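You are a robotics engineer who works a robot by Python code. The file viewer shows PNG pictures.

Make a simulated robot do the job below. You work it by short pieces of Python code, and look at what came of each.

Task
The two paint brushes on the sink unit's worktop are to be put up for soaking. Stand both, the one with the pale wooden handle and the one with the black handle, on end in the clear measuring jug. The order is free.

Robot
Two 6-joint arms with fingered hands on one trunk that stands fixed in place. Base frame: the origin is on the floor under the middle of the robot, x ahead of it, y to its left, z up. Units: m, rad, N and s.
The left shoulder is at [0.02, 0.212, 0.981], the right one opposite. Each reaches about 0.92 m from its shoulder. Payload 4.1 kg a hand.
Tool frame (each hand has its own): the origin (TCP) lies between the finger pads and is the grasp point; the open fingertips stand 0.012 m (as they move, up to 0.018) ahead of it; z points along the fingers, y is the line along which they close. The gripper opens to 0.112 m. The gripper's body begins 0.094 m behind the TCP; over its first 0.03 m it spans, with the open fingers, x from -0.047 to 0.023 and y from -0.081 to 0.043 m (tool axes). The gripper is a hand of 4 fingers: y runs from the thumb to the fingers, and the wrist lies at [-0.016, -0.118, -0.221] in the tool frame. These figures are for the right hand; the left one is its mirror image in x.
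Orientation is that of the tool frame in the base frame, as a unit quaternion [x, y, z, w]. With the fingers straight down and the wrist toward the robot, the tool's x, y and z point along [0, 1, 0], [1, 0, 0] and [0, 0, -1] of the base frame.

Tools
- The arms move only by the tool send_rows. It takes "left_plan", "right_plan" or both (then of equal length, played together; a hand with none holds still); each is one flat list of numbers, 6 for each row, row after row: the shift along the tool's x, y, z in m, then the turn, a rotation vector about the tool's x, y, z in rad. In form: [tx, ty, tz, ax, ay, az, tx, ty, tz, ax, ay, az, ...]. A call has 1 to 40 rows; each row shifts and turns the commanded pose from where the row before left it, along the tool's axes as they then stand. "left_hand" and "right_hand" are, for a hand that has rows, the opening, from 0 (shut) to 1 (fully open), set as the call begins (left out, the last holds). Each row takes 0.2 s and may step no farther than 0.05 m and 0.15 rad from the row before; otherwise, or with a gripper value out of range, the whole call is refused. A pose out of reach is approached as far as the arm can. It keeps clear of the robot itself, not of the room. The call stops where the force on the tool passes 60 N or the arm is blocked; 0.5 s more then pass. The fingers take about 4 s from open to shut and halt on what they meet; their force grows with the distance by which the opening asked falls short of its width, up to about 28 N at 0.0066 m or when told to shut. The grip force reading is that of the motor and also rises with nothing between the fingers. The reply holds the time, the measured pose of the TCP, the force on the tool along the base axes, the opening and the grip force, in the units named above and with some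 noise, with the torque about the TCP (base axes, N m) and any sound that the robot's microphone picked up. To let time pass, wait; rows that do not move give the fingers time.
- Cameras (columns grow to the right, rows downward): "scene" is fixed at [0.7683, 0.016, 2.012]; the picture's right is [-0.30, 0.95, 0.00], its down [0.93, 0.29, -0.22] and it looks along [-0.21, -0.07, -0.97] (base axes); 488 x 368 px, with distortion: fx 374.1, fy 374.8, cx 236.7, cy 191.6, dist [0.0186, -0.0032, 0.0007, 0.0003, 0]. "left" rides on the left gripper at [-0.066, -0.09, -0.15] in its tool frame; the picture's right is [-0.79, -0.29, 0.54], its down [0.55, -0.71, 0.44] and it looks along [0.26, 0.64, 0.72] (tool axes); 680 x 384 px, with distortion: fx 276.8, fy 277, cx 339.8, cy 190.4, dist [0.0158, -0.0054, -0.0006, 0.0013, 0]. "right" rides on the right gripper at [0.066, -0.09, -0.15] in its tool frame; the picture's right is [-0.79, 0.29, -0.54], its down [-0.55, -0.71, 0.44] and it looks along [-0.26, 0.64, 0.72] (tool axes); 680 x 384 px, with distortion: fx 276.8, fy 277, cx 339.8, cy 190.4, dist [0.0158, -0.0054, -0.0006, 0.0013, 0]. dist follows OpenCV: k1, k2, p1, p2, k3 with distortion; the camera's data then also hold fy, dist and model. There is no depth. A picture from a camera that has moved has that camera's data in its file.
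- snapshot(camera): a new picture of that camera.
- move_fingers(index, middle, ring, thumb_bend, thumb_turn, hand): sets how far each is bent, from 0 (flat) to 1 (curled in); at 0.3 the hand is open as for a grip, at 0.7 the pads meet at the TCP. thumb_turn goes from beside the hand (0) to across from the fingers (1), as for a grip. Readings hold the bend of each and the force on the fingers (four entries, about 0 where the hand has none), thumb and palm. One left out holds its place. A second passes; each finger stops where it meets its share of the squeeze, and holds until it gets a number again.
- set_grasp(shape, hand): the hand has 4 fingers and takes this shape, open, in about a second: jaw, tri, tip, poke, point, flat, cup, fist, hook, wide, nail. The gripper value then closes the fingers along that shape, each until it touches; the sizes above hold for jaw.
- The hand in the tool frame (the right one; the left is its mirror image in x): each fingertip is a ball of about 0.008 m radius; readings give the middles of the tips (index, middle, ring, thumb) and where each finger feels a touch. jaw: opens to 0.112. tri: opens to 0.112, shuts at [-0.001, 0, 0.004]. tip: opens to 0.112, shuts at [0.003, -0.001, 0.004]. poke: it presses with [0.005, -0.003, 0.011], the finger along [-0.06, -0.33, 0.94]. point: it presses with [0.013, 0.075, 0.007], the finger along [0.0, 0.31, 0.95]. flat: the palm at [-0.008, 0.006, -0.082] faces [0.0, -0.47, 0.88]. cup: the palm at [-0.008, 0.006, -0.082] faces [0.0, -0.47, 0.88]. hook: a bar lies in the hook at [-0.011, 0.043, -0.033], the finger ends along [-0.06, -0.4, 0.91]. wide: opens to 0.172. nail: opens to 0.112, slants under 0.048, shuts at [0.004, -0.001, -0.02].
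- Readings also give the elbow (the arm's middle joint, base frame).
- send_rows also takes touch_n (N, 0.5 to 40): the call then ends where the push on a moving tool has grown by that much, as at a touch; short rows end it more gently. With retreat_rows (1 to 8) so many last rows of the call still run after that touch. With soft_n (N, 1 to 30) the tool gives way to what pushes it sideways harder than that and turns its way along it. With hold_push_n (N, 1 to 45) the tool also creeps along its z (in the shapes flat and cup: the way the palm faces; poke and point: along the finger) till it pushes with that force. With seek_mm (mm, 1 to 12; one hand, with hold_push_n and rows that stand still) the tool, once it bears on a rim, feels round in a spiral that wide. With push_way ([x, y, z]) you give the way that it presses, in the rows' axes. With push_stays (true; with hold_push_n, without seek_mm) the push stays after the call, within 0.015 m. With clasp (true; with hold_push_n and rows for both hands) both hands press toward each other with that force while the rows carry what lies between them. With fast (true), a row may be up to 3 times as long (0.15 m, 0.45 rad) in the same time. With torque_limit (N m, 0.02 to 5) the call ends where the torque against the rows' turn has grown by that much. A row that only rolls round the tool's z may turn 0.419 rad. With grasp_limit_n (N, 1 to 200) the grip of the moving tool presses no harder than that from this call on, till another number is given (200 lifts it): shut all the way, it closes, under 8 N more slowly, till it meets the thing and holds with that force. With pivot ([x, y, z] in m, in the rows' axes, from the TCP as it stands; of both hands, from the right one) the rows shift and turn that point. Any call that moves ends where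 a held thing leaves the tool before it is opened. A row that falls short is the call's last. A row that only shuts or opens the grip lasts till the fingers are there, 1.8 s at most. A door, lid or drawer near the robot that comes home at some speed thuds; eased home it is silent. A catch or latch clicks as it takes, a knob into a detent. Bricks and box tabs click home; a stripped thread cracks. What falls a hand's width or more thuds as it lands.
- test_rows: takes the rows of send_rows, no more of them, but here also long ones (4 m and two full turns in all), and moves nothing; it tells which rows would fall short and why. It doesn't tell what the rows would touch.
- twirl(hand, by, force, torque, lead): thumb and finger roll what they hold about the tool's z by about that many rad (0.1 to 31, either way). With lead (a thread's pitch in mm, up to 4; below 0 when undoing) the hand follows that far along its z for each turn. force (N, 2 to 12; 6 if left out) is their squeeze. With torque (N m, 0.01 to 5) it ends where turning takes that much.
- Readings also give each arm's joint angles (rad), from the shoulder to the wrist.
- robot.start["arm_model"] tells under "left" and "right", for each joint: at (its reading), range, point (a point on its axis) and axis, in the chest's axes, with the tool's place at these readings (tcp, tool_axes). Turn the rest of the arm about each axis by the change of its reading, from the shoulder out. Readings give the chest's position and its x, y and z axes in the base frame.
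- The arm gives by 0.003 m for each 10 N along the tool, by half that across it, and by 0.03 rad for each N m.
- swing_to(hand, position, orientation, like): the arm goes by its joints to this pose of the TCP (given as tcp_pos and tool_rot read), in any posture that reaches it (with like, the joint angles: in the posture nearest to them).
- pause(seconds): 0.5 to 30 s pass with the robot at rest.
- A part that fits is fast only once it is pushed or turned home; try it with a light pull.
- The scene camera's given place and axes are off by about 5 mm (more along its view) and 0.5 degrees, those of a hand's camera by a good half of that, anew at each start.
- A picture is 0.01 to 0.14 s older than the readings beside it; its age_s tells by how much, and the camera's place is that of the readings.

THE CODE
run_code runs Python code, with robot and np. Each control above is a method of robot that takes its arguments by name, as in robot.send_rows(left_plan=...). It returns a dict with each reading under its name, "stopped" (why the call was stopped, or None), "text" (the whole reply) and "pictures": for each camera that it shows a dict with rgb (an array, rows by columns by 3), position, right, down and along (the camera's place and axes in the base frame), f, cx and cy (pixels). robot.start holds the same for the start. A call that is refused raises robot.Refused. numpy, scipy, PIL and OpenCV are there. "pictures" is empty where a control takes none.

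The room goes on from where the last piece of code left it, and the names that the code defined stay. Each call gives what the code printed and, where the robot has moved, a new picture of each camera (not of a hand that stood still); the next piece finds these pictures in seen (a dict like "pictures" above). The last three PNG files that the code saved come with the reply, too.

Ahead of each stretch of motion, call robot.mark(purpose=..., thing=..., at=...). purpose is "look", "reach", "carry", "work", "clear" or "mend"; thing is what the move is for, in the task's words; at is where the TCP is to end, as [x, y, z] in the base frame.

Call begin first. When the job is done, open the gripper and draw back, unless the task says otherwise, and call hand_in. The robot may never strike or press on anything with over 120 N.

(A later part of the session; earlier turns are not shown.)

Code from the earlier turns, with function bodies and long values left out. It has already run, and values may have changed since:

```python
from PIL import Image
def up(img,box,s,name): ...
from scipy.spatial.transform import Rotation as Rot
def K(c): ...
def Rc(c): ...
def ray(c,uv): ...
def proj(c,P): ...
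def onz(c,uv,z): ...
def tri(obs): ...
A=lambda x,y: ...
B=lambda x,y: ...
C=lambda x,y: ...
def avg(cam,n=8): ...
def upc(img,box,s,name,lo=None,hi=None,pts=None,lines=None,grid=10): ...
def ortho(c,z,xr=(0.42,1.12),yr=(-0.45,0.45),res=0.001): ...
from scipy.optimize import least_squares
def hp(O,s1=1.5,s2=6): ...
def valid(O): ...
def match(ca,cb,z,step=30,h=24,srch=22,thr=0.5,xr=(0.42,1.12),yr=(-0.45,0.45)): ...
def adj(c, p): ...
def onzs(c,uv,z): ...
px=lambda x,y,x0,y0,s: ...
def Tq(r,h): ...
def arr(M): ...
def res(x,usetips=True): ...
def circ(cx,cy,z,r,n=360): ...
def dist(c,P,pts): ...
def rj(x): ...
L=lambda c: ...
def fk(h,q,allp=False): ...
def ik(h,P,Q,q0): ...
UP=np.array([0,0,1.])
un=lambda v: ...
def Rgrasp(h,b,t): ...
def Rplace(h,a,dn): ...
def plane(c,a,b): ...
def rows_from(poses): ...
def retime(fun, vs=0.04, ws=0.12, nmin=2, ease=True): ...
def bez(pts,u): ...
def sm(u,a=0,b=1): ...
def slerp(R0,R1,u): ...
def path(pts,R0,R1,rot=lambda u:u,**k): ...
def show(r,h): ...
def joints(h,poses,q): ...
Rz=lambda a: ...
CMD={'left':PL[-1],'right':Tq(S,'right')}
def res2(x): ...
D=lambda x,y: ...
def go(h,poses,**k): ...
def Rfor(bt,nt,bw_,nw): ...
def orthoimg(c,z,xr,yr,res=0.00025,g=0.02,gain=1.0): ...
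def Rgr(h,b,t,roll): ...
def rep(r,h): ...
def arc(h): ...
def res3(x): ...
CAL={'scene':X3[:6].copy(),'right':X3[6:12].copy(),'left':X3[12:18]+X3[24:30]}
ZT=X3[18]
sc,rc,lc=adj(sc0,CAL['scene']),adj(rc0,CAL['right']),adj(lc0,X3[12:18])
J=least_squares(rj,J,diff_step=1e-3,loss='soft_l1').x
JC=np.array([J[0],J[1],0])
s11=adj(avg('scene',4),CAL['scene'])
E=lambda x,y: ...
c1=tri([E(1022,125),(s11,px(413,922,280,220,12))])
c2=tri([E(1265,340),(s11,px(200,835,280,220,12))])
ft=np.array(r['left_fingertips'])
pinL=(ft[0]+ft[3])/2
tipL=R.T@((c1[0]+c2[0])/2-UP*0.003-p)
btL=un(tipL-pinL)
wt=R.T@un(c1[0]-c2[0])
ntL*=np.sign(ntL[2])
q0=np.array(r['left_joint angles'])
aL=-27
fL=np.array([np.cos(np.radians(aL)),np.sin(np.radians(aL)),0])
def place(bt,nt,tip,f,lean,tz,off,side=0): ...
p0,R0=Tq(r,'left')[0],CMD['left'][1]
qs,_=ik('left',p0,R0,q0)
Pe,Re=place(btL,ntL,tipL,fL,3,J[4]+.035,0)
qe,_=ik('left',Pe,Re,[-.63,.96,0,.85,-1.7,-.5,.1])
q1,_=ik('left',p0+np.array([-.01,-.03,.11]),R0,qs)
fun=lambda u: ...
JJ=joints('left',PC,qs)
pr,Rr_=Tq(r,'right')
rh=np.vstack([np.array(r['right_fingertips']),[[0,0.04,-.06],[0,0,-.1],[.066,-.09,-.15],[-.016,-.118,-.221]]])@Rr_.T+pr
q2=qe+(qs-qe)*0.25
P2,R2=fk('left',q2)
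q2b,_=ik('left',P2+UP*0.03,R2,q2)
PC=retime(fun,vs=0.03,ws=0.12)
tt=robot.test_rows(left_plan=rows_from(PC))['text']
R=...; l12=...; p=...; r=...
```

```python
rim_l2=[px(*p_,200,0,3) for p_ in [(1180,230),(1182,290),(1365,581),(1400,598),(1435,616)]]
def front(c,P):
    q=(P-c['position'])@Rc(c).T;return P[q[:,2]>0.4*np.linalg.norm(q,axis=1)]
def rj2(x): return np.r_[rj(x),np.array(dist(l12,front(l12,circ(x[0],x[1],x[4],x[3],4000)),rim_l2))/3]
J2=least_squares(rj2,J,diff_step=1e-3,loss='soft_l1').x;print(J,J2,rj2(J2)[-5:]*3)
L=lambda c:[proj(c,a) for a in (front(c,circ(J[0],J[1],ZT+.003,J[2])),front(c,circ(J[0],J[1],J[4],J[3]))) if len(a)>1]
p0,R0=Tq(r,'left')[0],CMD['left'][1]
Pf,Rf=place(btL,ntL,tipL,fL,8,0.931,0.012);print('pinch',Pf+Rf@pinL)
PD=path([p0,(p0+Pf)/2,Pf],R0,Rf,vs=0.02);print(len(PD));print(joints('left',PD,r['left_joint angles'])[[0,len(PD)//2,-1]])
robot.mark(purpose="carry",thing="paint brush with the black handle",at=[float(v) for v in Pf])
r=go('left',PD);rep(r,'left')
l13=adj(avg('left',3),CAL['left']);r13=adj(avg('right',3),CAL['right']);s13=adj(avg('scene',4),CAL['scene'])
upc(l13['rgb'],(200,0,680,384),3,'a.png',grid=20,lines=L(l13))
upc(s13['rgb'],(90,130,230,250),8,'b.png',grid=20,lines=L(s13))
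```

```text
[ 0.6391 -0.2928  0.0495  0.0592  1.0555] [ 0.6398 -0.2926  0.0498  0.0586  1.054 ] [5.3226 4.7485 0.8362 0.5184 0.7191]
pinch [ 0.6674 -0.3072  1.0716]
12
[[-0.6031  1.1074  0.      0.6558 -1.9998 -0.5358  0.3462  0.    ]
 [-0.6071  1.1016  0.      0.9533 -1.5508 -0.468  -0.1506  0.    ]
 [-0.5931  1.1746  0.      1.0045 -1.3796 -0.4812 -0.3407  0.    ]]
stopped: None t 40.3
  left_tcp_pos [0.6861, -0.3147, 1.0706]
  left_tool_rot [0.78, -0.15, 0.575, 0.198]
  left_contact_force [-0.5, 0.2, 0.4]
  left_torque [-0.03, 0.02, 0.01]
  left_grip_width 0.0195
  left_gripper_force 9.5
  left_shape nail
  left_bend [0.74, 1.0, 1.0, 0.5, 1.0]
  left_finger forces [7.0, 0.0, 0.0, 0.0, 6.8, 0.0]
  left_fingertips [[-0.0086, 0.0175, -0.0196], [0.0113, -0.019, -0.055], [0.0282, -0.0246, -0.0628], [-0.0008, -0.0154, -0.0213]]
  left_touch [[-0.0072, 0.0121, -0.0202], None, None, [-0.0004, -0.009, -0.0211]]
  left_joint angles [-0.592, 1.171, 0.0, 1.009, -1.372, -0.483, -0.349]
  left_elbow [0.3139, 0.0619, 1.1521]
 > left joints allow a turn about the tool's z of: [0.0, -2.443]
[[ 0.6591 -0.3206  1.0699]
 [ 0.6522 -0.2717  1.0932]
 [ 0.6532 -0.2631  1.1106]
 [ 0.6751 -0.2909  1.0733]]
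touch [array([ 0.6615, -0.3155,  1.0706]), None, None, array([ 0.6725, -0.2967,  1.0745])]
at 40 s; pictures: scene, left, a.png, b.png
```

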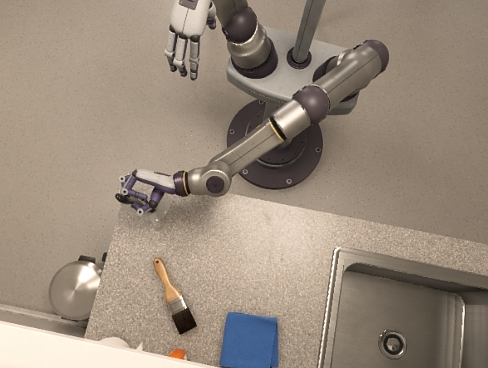

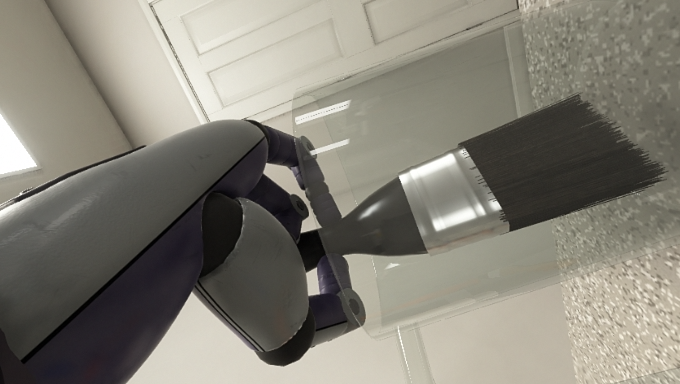

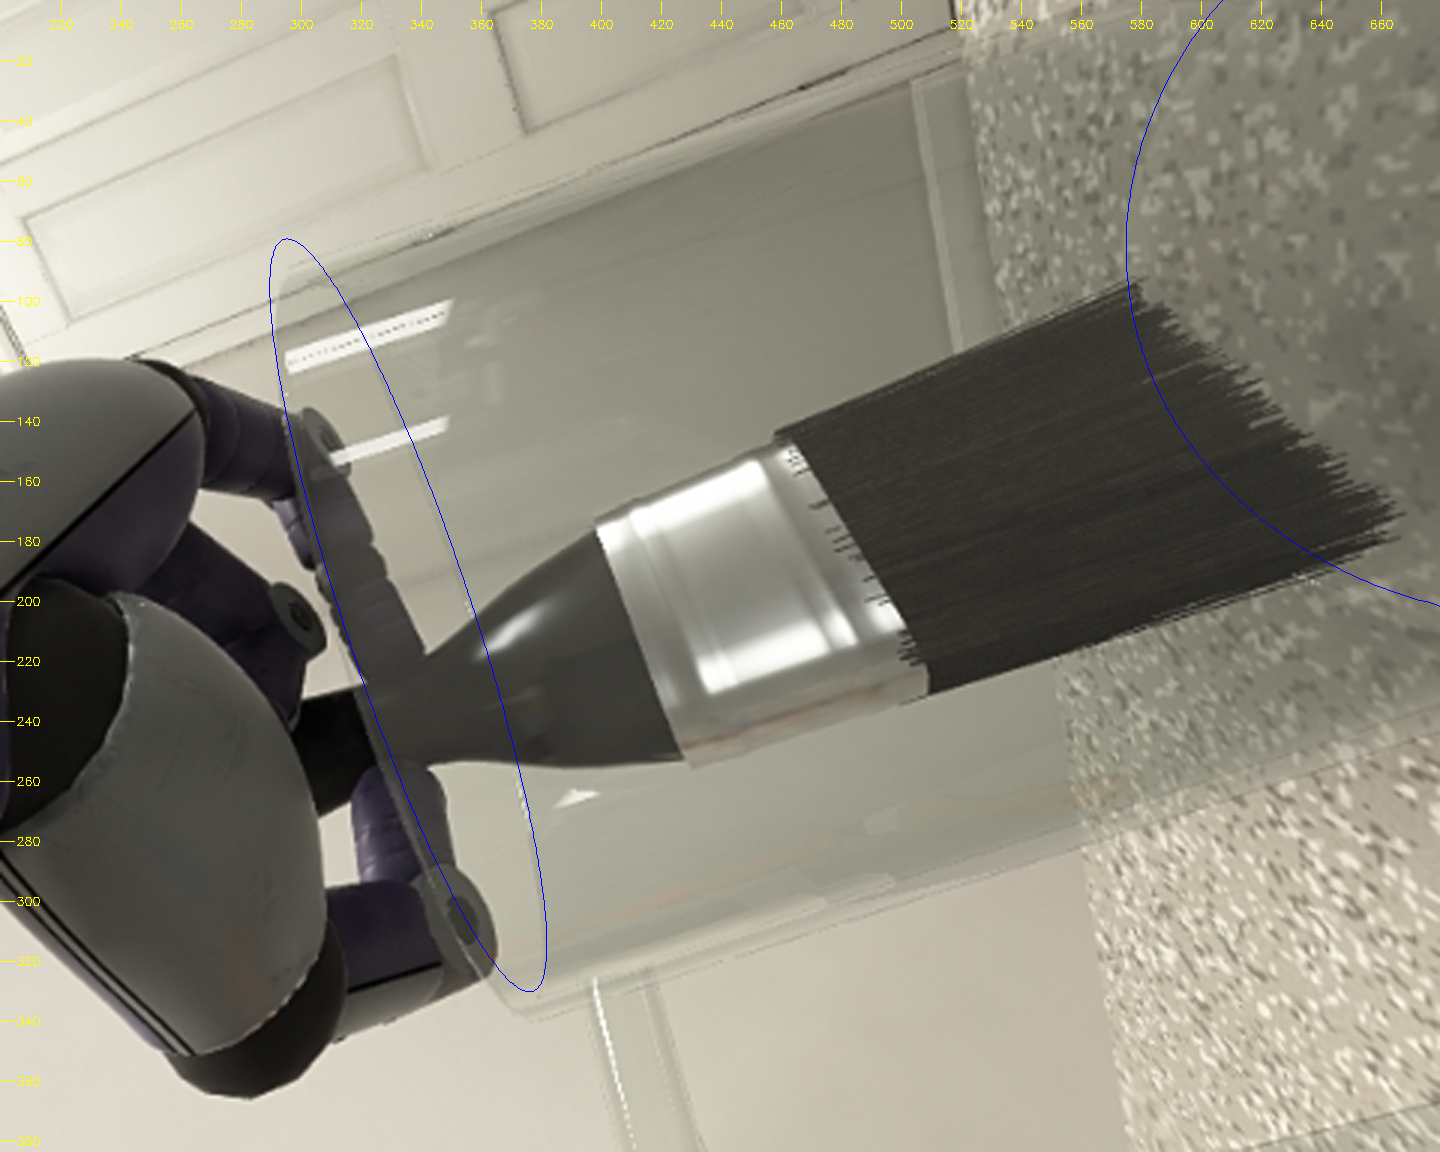

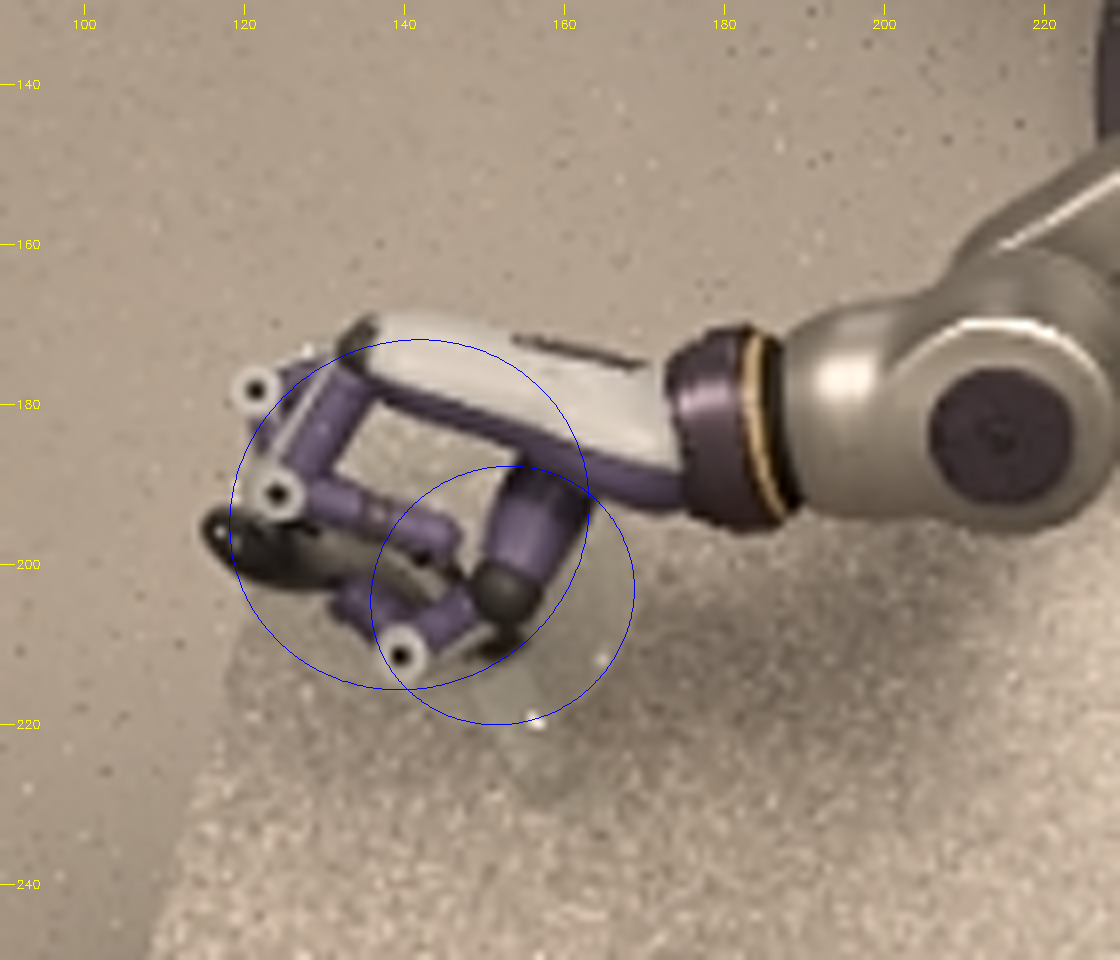

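```python
robot.mark(purpose="clear",thing="paint brush with the black handle",at=[0.55,0.15,1.2])
r=robot.send_rows(left_plan=[0.]*6,left_hand=0.42);rep(r,'left')
l14=adj(avg('left',3),CAL['left']);s14=adj(avg('scene',4),CAL['scene'])
upc(l14['rgb'],(200,0,680,384),3,'a.png',grid=20,lines=L(l14))
upc(s14['rgb'],(90,130,230,250),8,'b.png',grid=20,lines=L(s14))
```

```text
stopped: None t 42.0
  left_tcp_pos [0.6861, -0.3146, 1.0709]
  left_tool_rot [0.78, -0.15, 0.574, 0.198]
  left_contact_force [0.7, 0.3, -0.3]
  left_mean force [-0.14, 0.15, -0.42]
  left_torque [0.0, -0.03, -0.03]
  left_grip_width 0.047
  left_gripper_force 0.1
  left_shape nail
  left_bend [0.63, 0.91, 0.94, 0.42, 1.0]
  left_finger forces [0.0, 0.1, 0.0, 0.0, 0.0, 0.0]
  left_fingertips [[-0.0089, 0.0299, -0.0193], [0.0105, -0.0155, -0.0349], [0.0266, -0.0223, -0.0457], [0.0009, -0.0314, -0.0174]]
  left_joint angles [-0.592, 1.171, 0.0, 1.009, -1.375, -0.483, -0.346]
  left_elbow [0.3139, 0.0619, 1.1521]
 > left joints allow a turn about the tool's z of: [0.0, -2.443]
[[ 0.6535 -0.3315  1.0715]
 [ 0.6672 -0.2843  1.088 ]
 [ 0.666  -0.2732  1.1052]
 [ 0.6863 -0.2787  1.072 ]]
at 42 s; pictures: scene, left, a.png, b.png
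```

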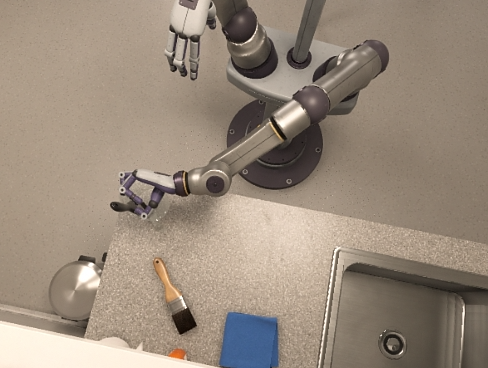

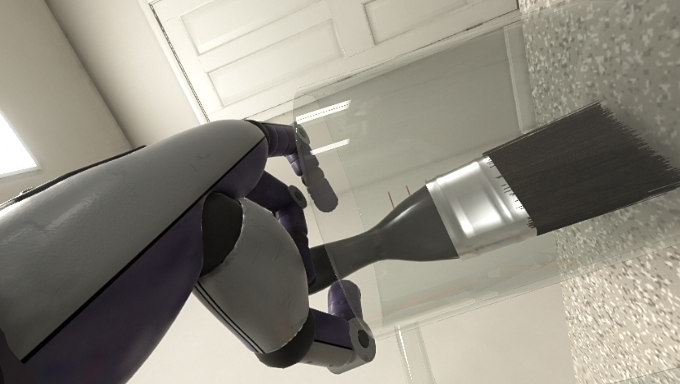

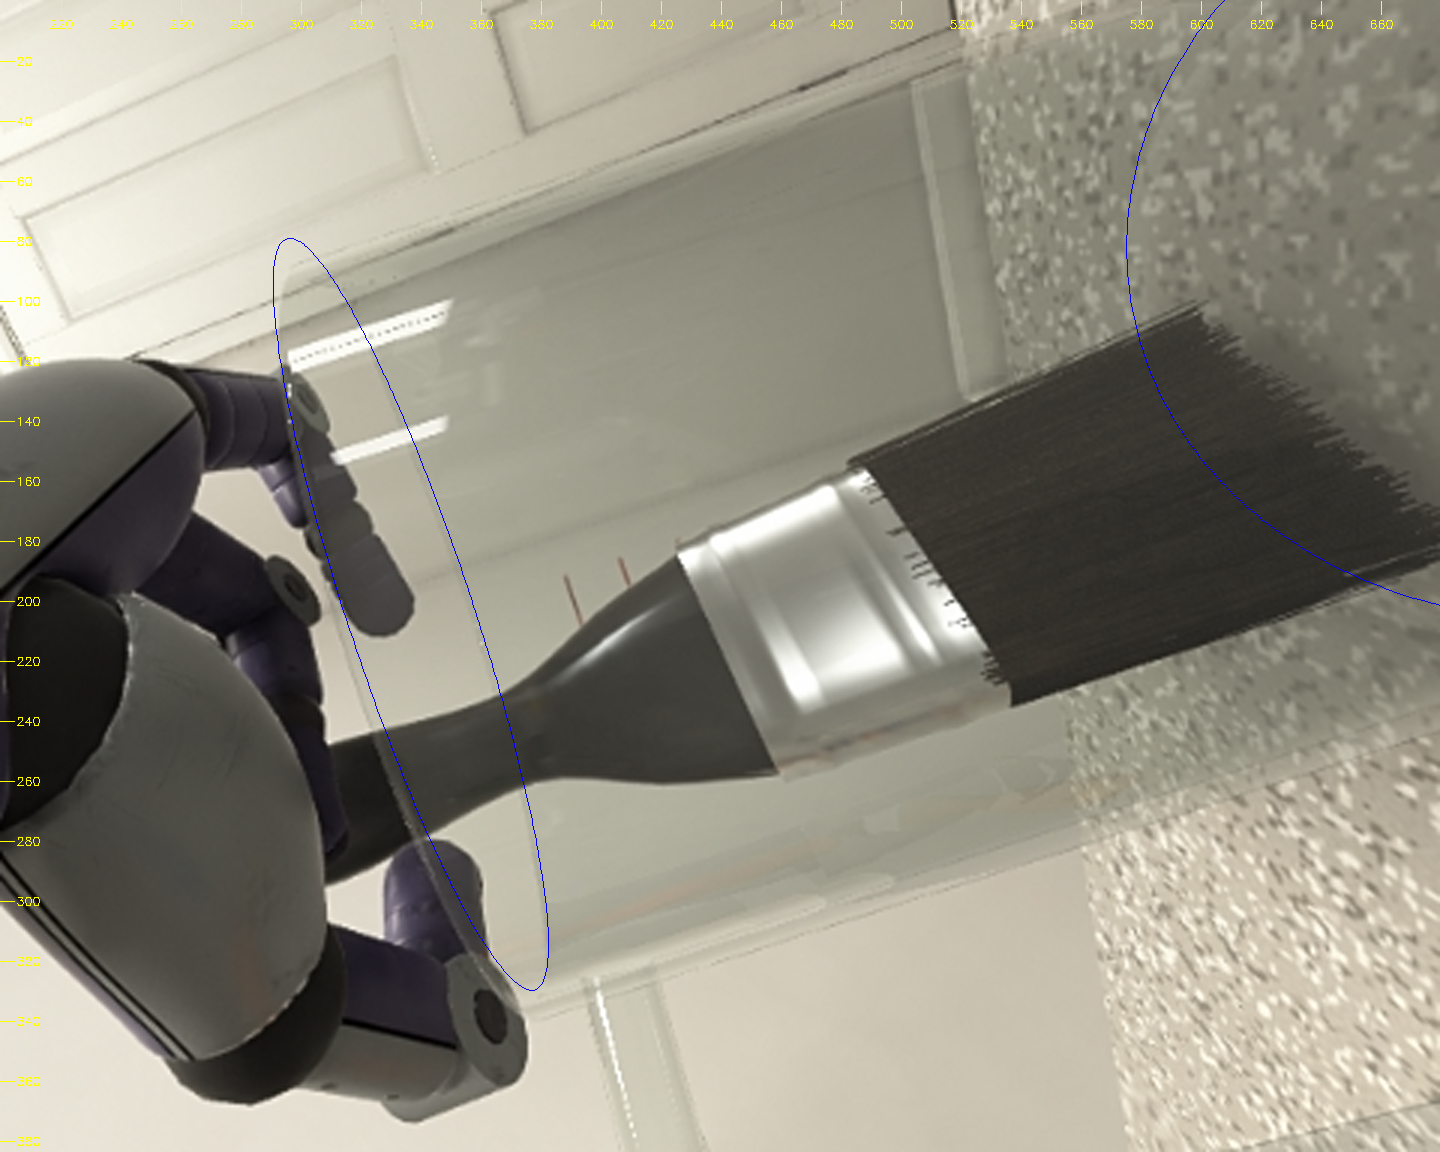

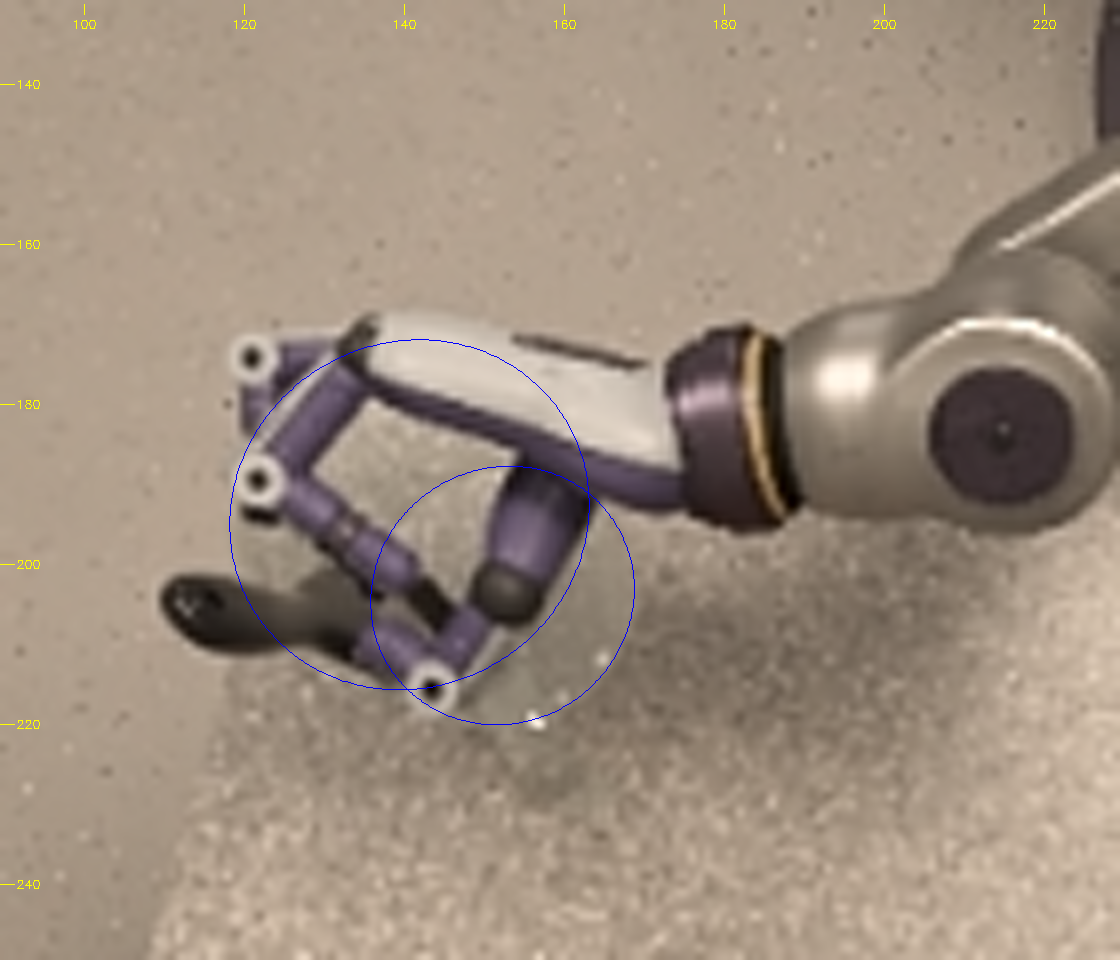

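```python
F={'woodhole':[A(386,559),B(1214,541),C(629,258)],'wood tipL':[A(584,877),B(1068,296),C(337,358)],'wood tipR':[A(503,921),B(1130,297),C(354,303)]}
T={k:tri(v) for k,v in F.items()}
hw=T['woodhole'][0]*[1,1,0];bw=un((T['wood tipL'][0]+T['wood tipR'][0])/2*[1,1,0]-hw);ew=hw-bw*0.011;nw=np.cross(UP,bw);print(hw,bw)
print('jug handle',tri([(sc,px(640,850,105,160,12)),(rc,px(400,160,270,115,9)),(lc,px(150,250,430,0,8))]))
robot.mark(purpose="reach",thing="paint brush with the pale wooden handle",at=[0.86,-0.14,0.90])
r=robot.set_grasp(shape='hook',hand='right');show(r,'right')
```

```text
[ 0.7957 -0.2196  0.    ] [0.7156 0.6985 0.    ]
jug handle (array([ 0.7144, -0.224 ,  1.0327]), [array([-0.5, -1. ]), array([ 2.1, -1. ]), array([-1.2,  3.6])])
stopped: None t 43.6
  right_tcp_pos [0.3338, -0.2051, 1.3022]
  right_tool_rot [0.741, 0.671, 0.0, 0.0]
  right_contact_force [0.3, -0.1, -0.2]
  right_torque [-0.02, -0.01, 0.01]
  right_grip_width 0.0402
  right_gripper_force 0.0
  right_shape hook
  right_bend [0.42, 0.36, 0.43, 0.76, 0.17]
  right_finger forces [0.1, 0.0, 0.0, 0.0, 0.0, 0.0]
  right_fingertips [[0.0109, 0.0501, -0.0063], [-0.0117, 0.0561, 0.0005], [-0.0334, 0.0464, -0.0062], [0.0542, 0.054, -0.047]]
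  right_joint angles [-0.937, -0.073, 0.0, 1.436, -0.747, 1.635, 0.81]
  right_elbow [0.0225, -0.3326, 1.3341]
at 44 s; pictures: scene, right
```

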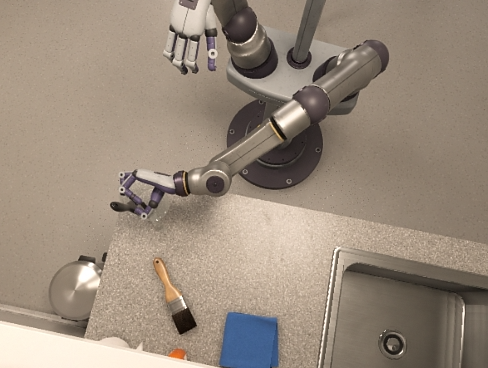

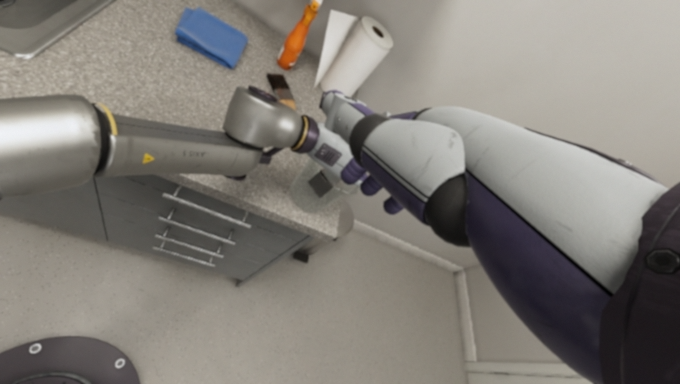

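```python
HK=np.array(r['right_fingertips'])
dirv=lambda a:np.array([np.cos(np.radians(a)),np.sin(np.radians(a)),0])
def rake(ixy,beta,h=0.0115,roll=30):
    R=Rgr('right',dirv(beta),-2.5,roll);t=HK@R.T
    P=np.array([ixy[0],ixy[1],0.])-t[0]*[1,1,0];P[2]=ZT+h-t[1][2];return P,R
i0=ew+bw*0.146-nw*0.040;print(i0)
K0=rake(i0,74);Kp=rake(i0,74,0.05)
def pullfun(u): return rake(bez([i0[:2],[.85,-.135],[.787,-.072]],u),74-8*u,roll=30-4*u)
PK=retime(pullfun,vs=0.016)
pR,RR=Tq(r,'right')
fR=lambda u:(bez([pR,np.array([.58,-.10,1.27]),Kp[0]+[-.04,.03,.13],Kp[0]],u),slerp(RR,Kp[1],u))
PR=retime(fR,vs=0.042)
JR=joints('right',PR+[K0]+PK,r['right_joint angles']);print(len(PR),len(PK));print(JR)
print(HK@K0[1].T+K0[0]);print(HK@PK[-1][1].T+PK[-1][0])
# left retreat
pl,Rl=Tq(r,'left')[0],CMD['left'][1];ql0,_=ik('left',pl,Rl,r['left_joint angles'])
ql1,e=ik('left',pl-fL*0.13+UP*0.07,Rl,ql0);print(ql1,e)
ql1[4:]=ql0[4:]+np.clip(ql1[4:]-ql0[4:],-.3,.3)
ql2=np.array([0.15,0.45,0,1.85,ql1[4],ql1[5]-.2,ql1[6]])
d0=pl-fk('left',ql0)[0]
PLr=retime(lambda u:fk('left',bez([ql0,ql1,ql2],u)),vs=0.042);print(len(PLr))
ftl=np.array(r['left_fingertips'])
for P,Q in PLr: print(P,(ftl@Q.T+P)[[0,3]].ravel(),P+Q@[-.066,-.09,-.15])
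```

```text
[ 0.9202 -0.1539  0.    ]
20 14
[[-0.9384 -0.0757  0.      1.438  -0.7469  1.6358  0.8123  0.    ]
 [-0.9216 -0.0571  0.      1.4335 -0.7502  1.6112  0.8104  0.    ]
 [-0.8825 -0.0125  0.      1.4227 -0.7593  1.5526  0.8079  0.    ]
 [-0.825   0.0579  0.      1.4062 -0.7769  1.4622  0.8099  0.    ]
 [-0.7716  0.1279  0.      1.3897 -0.7986  1.3748  0.8182  0.    ]
 [-0.7215  0.1981  0.      1.3723 -0.8247  1.2903  0.8324  0.    ]
 [-0.6739  0.2689  0.      1.3531 -0.8556  1.2091  0.8521  0.    ]
 [-0.6283  0.3407  0.      1.3312 -0.8917  1.1314  0.8773  0.    ]
 [-0.5844  0.414   0.      1.3056 -0.9333  1.0576  0.9078  0.    ]
 [-0.5419  0.4891  0.      1.2754 -0.9806  0.9881  0.9435  0.    ]
 [-0.5004  0.5664  0.      1.2395 -1.0337  0.9232  0.9842  0.    ]
 [-0.4599  0.6465  0.      1.1969 -1.0927  0.8633  1.0297  0.    ]
 [-0.42    0.7296  0.      1.1465 -1.1571  0.8086  1.0794  0.    ]
 [-0.3807  0.8165  0.      1.087  -1.2266  0.759   1.1327  0.    ]
 [-0.3417  0.9077  0.      1.0174 -1.3006  0.7144  1.189   0.    ]
 [-0.3029  1.0038  0.      0.9372 -1.3794  0.6742  1.2487  0.    ]
 [-0.2636  1.1045  0.      0.8484 -1.4662  0.6374  1.3155  0.    ]
 [-0.2221  1.2049  0.      0.7634 -1.5757  0.6029  1.4058  0.    ]
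 [-0.1926  1.2602  0.      0.7305 -1.6767  0.5833  1.4976  0.    ]
 [-0.1792  1.2786  0.      0.7273 -1.7318  0.5768  1.5501  0.    ]
 [-0.1457  1.3062  0.      0.7817 -1.8819  0.567   1.7102  0.    ]
 [-0.1457  1.3062  0.      0.7817 -1.8819  0.567   1.7102  0.    ]
 [-0.1468  1.2867  0.      0.8248 -1.911   0.5785  1.7486  0.    ]
 [-0.1515  1.2474  0.      0.9127 -1.9622  0.6065  1.8212  0.    ]
 [-0.1632  1.1991  0.      1.0233 -2.0101  0.6505  1.9023  0.    ]
 [-0.1784  1.1615  0.      1.1128 -2.0345  0.6929  1.9602  0.    ]
 [-0.1962  1.1312  0.      1.1882 -2.0443  0.7335  2.0045  0.    ]
 [-0.2163  1.1065  0.      1.2526 -2.0439  0.7721  2.0396  0.    ]
 [-0.2382  1.0865  0.      1.308  -2.0361  0.8088  2.0684  0.    ]
 [-0.2617  1.0705  0.      1.3558 -2.0224  0.8436  2.0923  0.    ]
 [-0.2867  1.0579  0.      1.3966 -2.0042  0.8765  2.1124  0.    ]
 [-0.313   1.0485  0.      1.4311 -1.9822  0.9076  2.1295  0.    ]
 [-0.3403  1.042   0.      1.4599 -1.9571  0.937   2.1439  0.    ]
 [-0.358   1.0392  0.      1.4752 -1.94    0.9546  2.1518  0.    ]
 [-0.3653  1.0384  0.      1.4808 -1.9326  0.9617  2.1548  0.    ]]
[[ 0.9202 -0.1539  0.9236]
 [ 0.9222 -0.1781  0.9217]
 [ 0.905  -0.1957  0.9236]
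 [ 0.9163 -0.1061  0.9588]]
[[ 0.787  -0.072   0.9242]
 [ 0.7854 -0.0962  0.9217]
 [ 0.766  -0.1112  0.9244]
 [ 0.7922 -0.0251  0.9605]]
[-0.7161  0.7135  0.      1.6528 -0.8917 -0.4745 -0.7985] 1.1174035501721985e-12
19
[ 0.6861 -0.3146  1.0708] [ 0.6535 -0.3315  1.0715  0.6863 -0.2787  1.072 ] [ 0.5825 -0.1631  1.0353]
[ 0.6788 -0.3127  1.0776] [ 0.6461 -0.3294  1.0783  0.6791 -0.2768  1.0789] [ 0.5759 -0.1606  1.0425]
[ 0.6646 -0.2996  1.0926] [ 0.6319 -0.3163  1.0935  0.6651 -0.2637  1.0939] [ 0.5619 -0.1471  1.0584]
[ 0.6572 -0.2641  1.1065] [ 0.6248 -0.2814  1.1079  0.6569 -0.2282  1.1078] [ 0.551  -0.1138  1.0736]
[ 0.6599 -0.2254  1.1124] [ 0.6281 -0.2437  1.1143  0.6584 -0.1895  1.1134] [ 0.5482 -0.0789  1.0801]
[ 0.6661 -0.1866  1.1144] [ 0.6352 -0.2061  1.117   0.6633 -0.1508  1.1152] [ 0.5484 -0.0448  1.0827]
[ 0.6736 -0.148   1.1144] [ 0.6436 -0.1688  1.1175  0.6693 -0.1123  1.1149] [ 0.5497 -0.0115  1.083 ]
[ 0.6813 -0.1094  1.113 ] [ 0.6522 -0.1315  1.1166  0.6755 -0.074   1.1132] [0.5511 0.0212 1.0819]
[ 0.6885 -0.0708  1.1105] [ 0.6605 -0.0941  1.1148  0.6811 -0.0357  1.1105] [0.5522 0.0534 1.0798]
[ 0.695  -0.0321  1.1074] [ 0.6681 -0.0567  1.1121  0.6859  0.0026  1.1071] [0.5527 0.0853 1.0769]
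[0.7004 0.0067 1.1036] [ 0.6748 -0.0191  1.1089  0.6896  0.041   1.1032] [0.5523 0.1168 1.0735]
[0.7045 0.0456 1.0994] [0.6802 0.0187 1.1052 0.6921 0.0793 1.0987] [0.5509 0.1481 1.0697]
[0.7072 0.0846 1.0949] [0.6844 0.0565 1.1011 0.6931 0.1176 1.094 ] [0.5485 0.179  1.0656]
[0.7084 0.1236 1.09  ] [0.6871 0.0945 1.0967 0.6927 0.1559 1.0889] [0.5449 0.2096 1.0613]
[0.7079 0.1626 1.0849] [0.6882 0.1325 1.092  0.6906 0.194  1.0837] [0.54   0.2399 1.0568]
[0.7058 0.2016 1.0797] [0.6876 0.1705 1.0872 0.6868 0.232  1.0783] [0.5339 0.2698 1.0521]
[0.7018 0.2403 1.0744] [0.6854 0.2085 1.0822 0.6812 0.2698 1.0729] [0.5264 0.2993 1.0475]
[0.6984 0.2646 1.071 ] [0.6831 0.2323 1.079  0.6768 0.2934 1.0695] [0.521  0.3176 1.0446]
[0.6967 0.2746 1.0696] [0.6819 0.2421 1.0777 0.6748 0.303  1.0681] [0.5186 0.3251 1.0434]
at 44 s; pictures: none, as the robot has not moved
```

```python
ql2=np.array([0.10,0.22,0,1.9,ql1[4],ql1[5]-.2,ql1[6]])
PLr=retime(lambda u:fk('left',bez([ql0,ql1,ql2],u)),vs=0.042)
delay=9;n=max(len(PLr),len(PR)+delay)
LP=PLr+[PLr[-1]]*(n-len(PLr));RP=[PR[0]]*delay+PR;RP+= [RP[-1]]*(n-len(RP))
JLs=joints('left',LP,ql0);JRs=joints('right',RP,r['right_joint angles'])
def body(h,q):
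    P,Q,pts=fk(h,q[:7],True);s=1 if h=='right' else -1
    return np.vstack([np.linspace(pts[3],pts[5],10),np.linspace(pts[5],P+Q@[0,.05,0],8),[P+Q@[s*.066,-.09,-.15]]])
print(n,LP[-1][0],[round(float(np.linalg.norm(body('left',a)[:,None]-body('right',b)[None],axis=2).min()),2) for a,b in zip(JLs,JRs)])
tt=robot.test_rows(left_plan=rows_from(LP),right_plan=rows_from(RP))['text'];print(tt)
dmin=min(np.linalg.norm(body('left',a)[:,None]-body('right',b)[None],axis=2).min() for a,b in zip(JLs,JRs))
if tt.startswith('every row') and dmin>0.16:
    robot.mark(purpose="reach",thing="paint brush with the pale wooden handle",at=[float(v) for v in K0[0]])
    r=robot.send_rows(left_plan=rows_from(LP),right_plan=rows_from(RP),left_hand=1.0)
    CMD['left'],CMD['right']=LP[-1],RP[-1]
    rep(r,'right');print(r['left_tcp_pos'],r['left_contact_force'])
    p,R=Tq(r,'right');print(p-Kp[0],np.degrees(Rot.from_matrix(Kp[1].T@R).as_rotvec()))
    r15=adj(avg('right',4),CAL['right']);s15=adj(avg('scene',4),CAL['scene'])
    upc(s15['rgb'],(90,150,290,368),5,'a.png',grid=20,lines=L(s15))
    upc(r15['rgb'],(0,0,680,384),2,'b.png',grid=40,pts=proj(r15,np.vstack([HK@K0[1].T+K0[0],[T[k][0] for k in T]])))
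```

```text
29 [0.6503 0.2813 1.2004] [0.25, 0.24, 0.24, 0.24, 0.24, 0.25, 0.27, 0.28, 0.3, 0.32, 0.34, 0.34, 0.33, 0.32, 0.32, 0.33, 0.35, 0.35, 0.33, 0.3, 0.28, 0.27, 0.27, 0.27, 0.28, 0.3, 0.33, 0.35, 0.36]
every row is in reach
left fingertips at the last pose, as now bent (base frame): [[0.635, 0.248, 1.204], [0.616, 0.295, 1.212], [0.608, 0.305, 1.227], [0.629, 0.309, 1.193]]
right fingertips at the last pose, as now bent (base frame): [[0.921, -0.154, 0.962], [0.924, -0.178, 0.96], [0.907, -0.196, 0.962], [0.917, -0.106, 0.997]]
stopped: None t 49.7
  right_tcp_pos [0.8803, -0.1541, 0.9314]
  right_tool_rot [0.769, 0.585, 0.138, 0.22]
  right_contact_force [-0.8, 0.3, 0.1]
  right_torque [0.03, -0.01, -0.01]
  right_grip_width 0.0402
  right_gripper_force 0.0
  right_shape hook
  right_bend [0.45, 0.4, 0.45, 0.77, 0.13]
  right_finger forces [0.0, 0.0, 0.0, 0.0, 0.0, 0.0]
  right_fingertips [[0.0106, 0.0457, -0.0081], [-0.011, 0.0503, 0.0007], [-0.0322, 0.0435, -0.0056], [0.0537, 0.0541, -0.0457]]
  right_joint angles [-0.185, 1.295, 0.0, 0.693, -1.696, 0.581, 1.511]
  right_elbow [0.3812, -0.1726, 1.0648]
 > left joints allow a turn about the tool's z of: [1.047, -4.538]
 > right joints allow a turn about the tool's z of: [0.0, -0.349]
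[[ 0.9178 -0.1525  0.9607]
 [ 0.9197 -0.1758  0.9564]
 [ 0.9052 -0.1936  0.9594]
 [ 0.9191 -0.1064  0.9955]]
[0.65, 0.2813, 1.2] [0.3, -0.5, 1.4]
[ 0.0021  0.0005 -0.0007] [ 0.0198 -0.1589  0.1044]
at 52 s; pictures: scene, right, left, a.png, b.png
```

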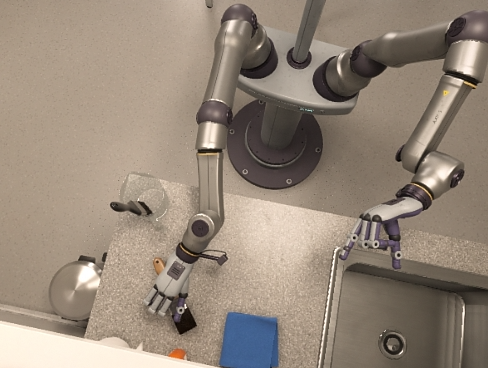

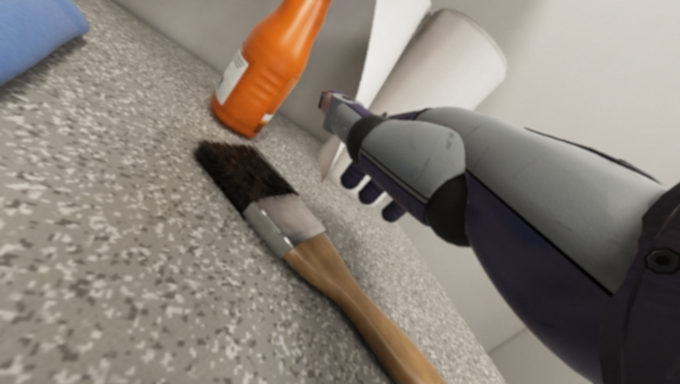

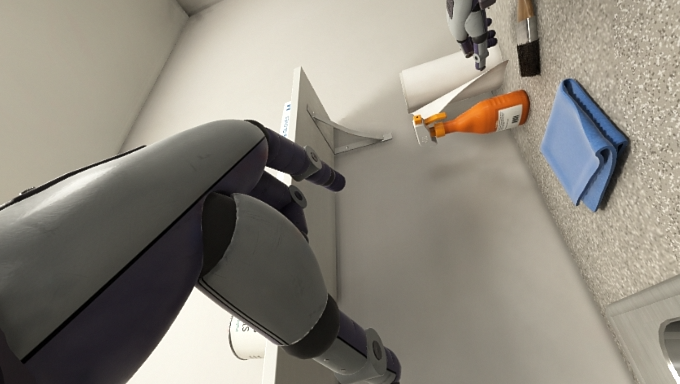

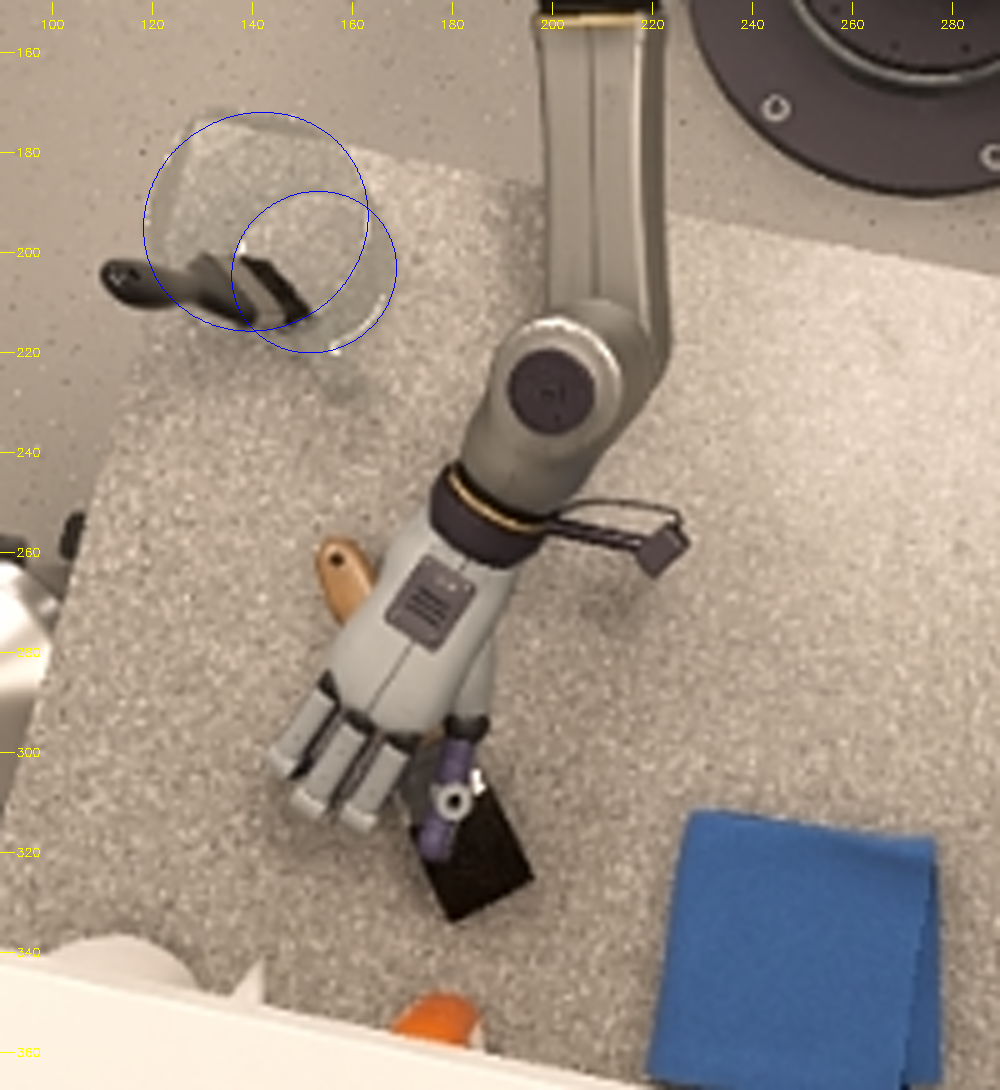

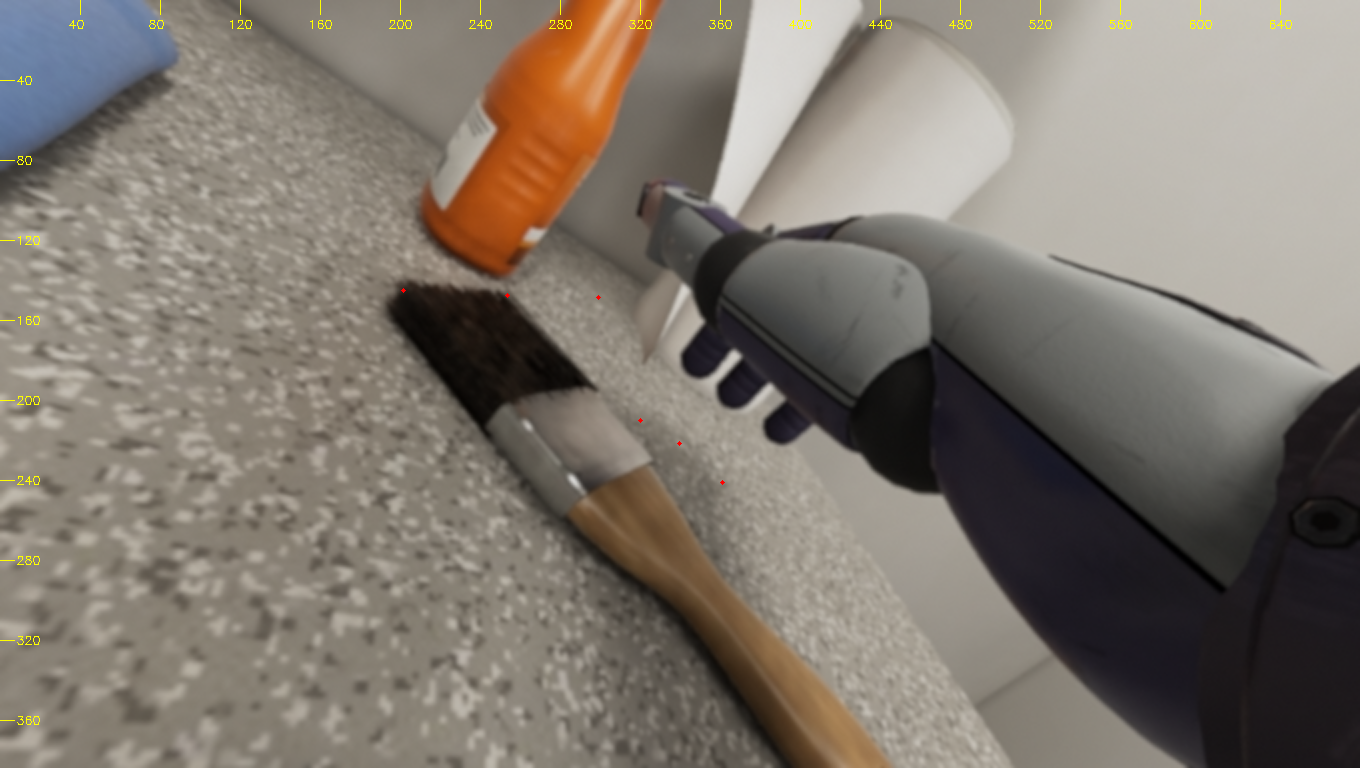

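```python
HK=np.array(r['right_fingertips'])
K0=rake(i0,74,0.011)
def pullfun(u): return rake(bez([i0[:2],[.85,-.135],[.787,-.072]],u),74-8*u,0.011,roll=30-4*u)
p0,R0=Tq(r,'right')
r=go('right',path([p0,K0[0]],R0,K0[1],vs=0.016))
p,R=Tq(r,'right');print(r['stopped'],r['right_contact_force'],r['right_finger forces'],p-K0[0])
if r['stopped'] is None and max(r['right_finger forces'])<2:
    robot.mark(purpose="work",thing="paint brush with the pale wooden handle",at=[float(v) for v in pullfun(1)[0]])
    PK=retime(lambda u:pullfun(u*0.55),vs=0.014)
    r=go('right',PK);rep(r,'right')
s16=adj(avg('scene',3),CAL['scene']);upc(s16['rgb'],(90,150,290,368),5,'a.png',grid=20)
```

```text
None [-0.3, -0.8, 0.9] [0.0, 0.0, 0.0, 0.0, 0.1, 0.1] [-0.0019  0.0015  0.0019]
stopped: None t 57.2
  right_tcp_pos [0.8061, -0.1176, 0.9004]
  right_tool_rot [0.792, 0.56, 0.12, 0.211]
  right_contact_force [-0.4, 0.4, -0.3]
  right_torque [0.03, 0.01, -0.03]
  right_grip_width 0.0402
  right_gripper_force 0.0
  right_shape hook
  right_bend [0.45, 0.4, 0.45, 0.77, 0.13]
  right_finger forces [0.2, 0.0, 0.0, 0.0, 0.0, 0.0]
  right_fingertips [[0.0113, 0.0475, -0.0079], [-0.011, 0.0503, 0.0007], [-0.0322, 0.0435, -0.0056], [0.0537, 0.0541, -0.0457]]
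  right_joint angles [-0.23, 1.093, 0.0, 1.276, -2.033, 0.789, 2.042]
  right_elbow [0.3602, -0.1875, 1.1406]
 > right joints allow a turn about the tool's z of: [0.698, -0.873]
[[ 0.8464 -0.1189  0.9291]
 [ 0.8447 -0.1423  0.9239]
 [ 0.829  -0.159   0.9272]
 [ 0.8503 -0.0734  0.9636]]
at 58 s; pictures: scene, right, a.png
```

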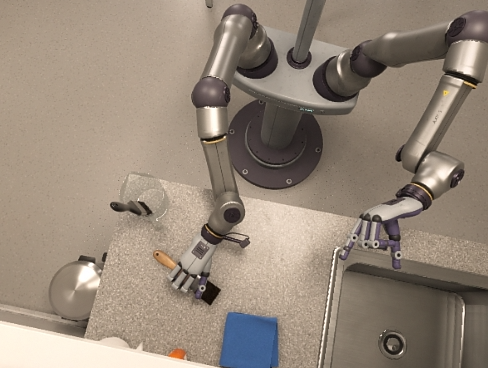

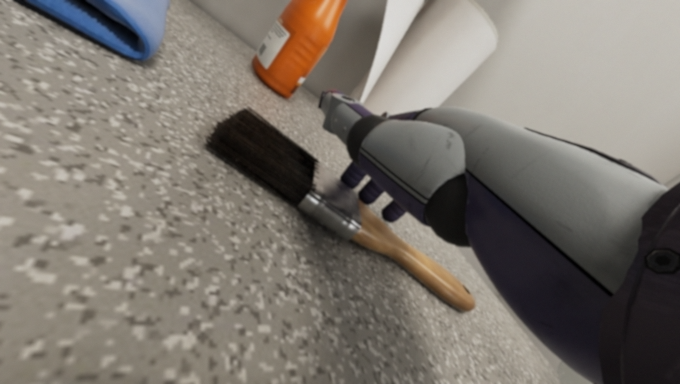

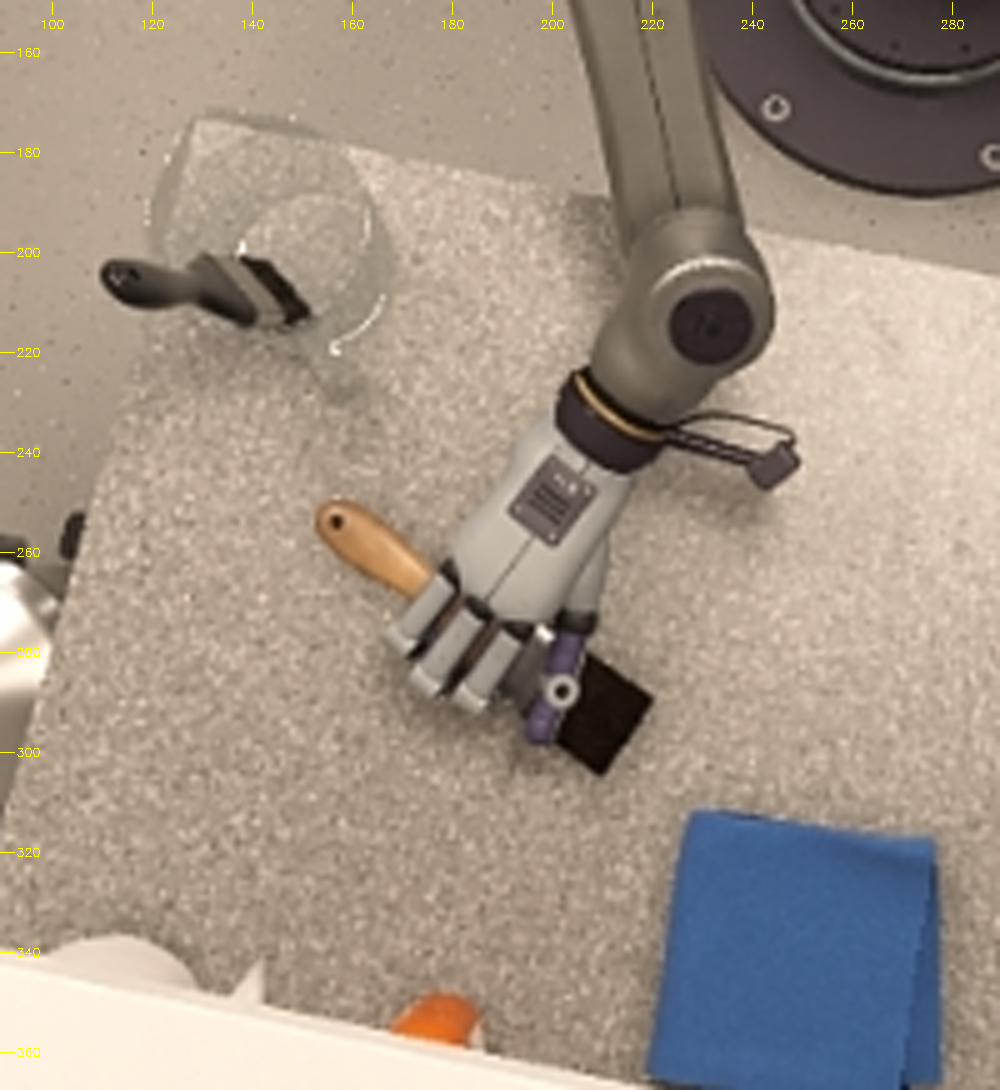

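```python
p0,R0=Tq(r,'right')
i1=(HK@R0.T+p0)[0]
Ke=rake([.783,-.070],66,0.011,26)
fK=lambda u:(bez([p0,p0+(Ke[0]-p0)*[.2,.2,0]-UP*0.0025,Ke[0]],u),slerp(R0,Ke[1],0.4*u+0.6*u*u))
PK=retime(fK,vs=0.014)
print([(round(float((HK@Q.T+P)[1,2]),4)) for P,Q in PK])
Rpre=Rgr('right',dirv(72),0,0);Ppre=np.array([.745,-.118,.965])
PU=path([Ke[0],Ke[0]+[.002,0,.04],Ppre],Ke[1],Rpre,rot=lambda u:sm(u,.1,1),vs=0.025)
print(joints('right',PK+PU[1:],r['right_joint angles'])[[len(PK),-1]])
robot.mark(purpose="work",thing="paint brush with the pale wooden handle",at=[float(v) for v in Ke[0]])
r=go('right',PK);print(r['stopped'],r['right_finger forces'])
if r['stopped'] is None:
    robot.mark(purpose="reach",thing="paint brush with the pale wooden handle",at=[.745,-.118,.90])
    r=go('right',PU);rep(r,'right')
r17=adj(avg('right',4),CAL['right']);s17=adj(avg('scene',4),CAL['scene']);upc(s17['rgb'],(90,150,290,368),5,'a.png',grid=20)
xr,yr=(0.69,0.83),(-0.22,0.05)
Image.fromarray(np.vstack([orthoimg(r17,ZT+.0095,xr,yr,gain=.8),orthoimg(s17,ZT+.0095,xr,yr,gain=.8)])).save('b.png')
```

```text
[0.9239, 0.9234, 0.9227, 0.922, 0.9216, 0.9214, 0.9212, 0.9212, 0.9212, 0.9212]
[[-0.3715  1.0284  0.      1.472  -1.9145  0.9587  2.1318  0.    ]
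 [-0.3501  1.0365  0.      0.8388 -0.8525  0.9619  0.9496  0.    ]]
None [0.0, 0.0, 0.0, 0.1, 0.0, 0.1]
stopped: None t 62.8
  right_tcp_pos [0.7447, -0.1199, 0.9628]
  right_tool_rot [0.81, 0.586, 0.002, -0.003]
  right_contact_force [-0.5, -0.2, 0.0]
  right_torque [0.02, 0.02, -0.02]
  right_grip_width 0.0397
  right_gripper_force 0.1
  right_shape hook
  right_bend [0.46, 0.4, 0.45, 0.77, 0.13]
  right_finger forces [0.0, 0.0, 0.0, 0.1, 0.0, 0.0]
  right_fingertips [[0.011, 0.045, -0.0082], [-0.011, 0.0503, 0.0007], [-0.0322, 0.0435, -0.0056], [0.0537, 0.0541, -0.0457]]
  right_joint angles [-0.346, 1.033, 0.0, 0.845, -0.846, 0.958, 0.951]
  right_elbow [0.3339, -0.1579, 1.169]
 > right joints allow a turn about the tool's z of: [0.175, -0.698]
[[ 0.7909 -0.1236  0.971 ]
 [ 0.789  -0.1461  0.9619]
 [ 0.7759 -0.1641  0.9681]
 [ 0.8129 -0.0862  1.0087]]
at 65 s; pictures: scene, right, a.png, b.png
```

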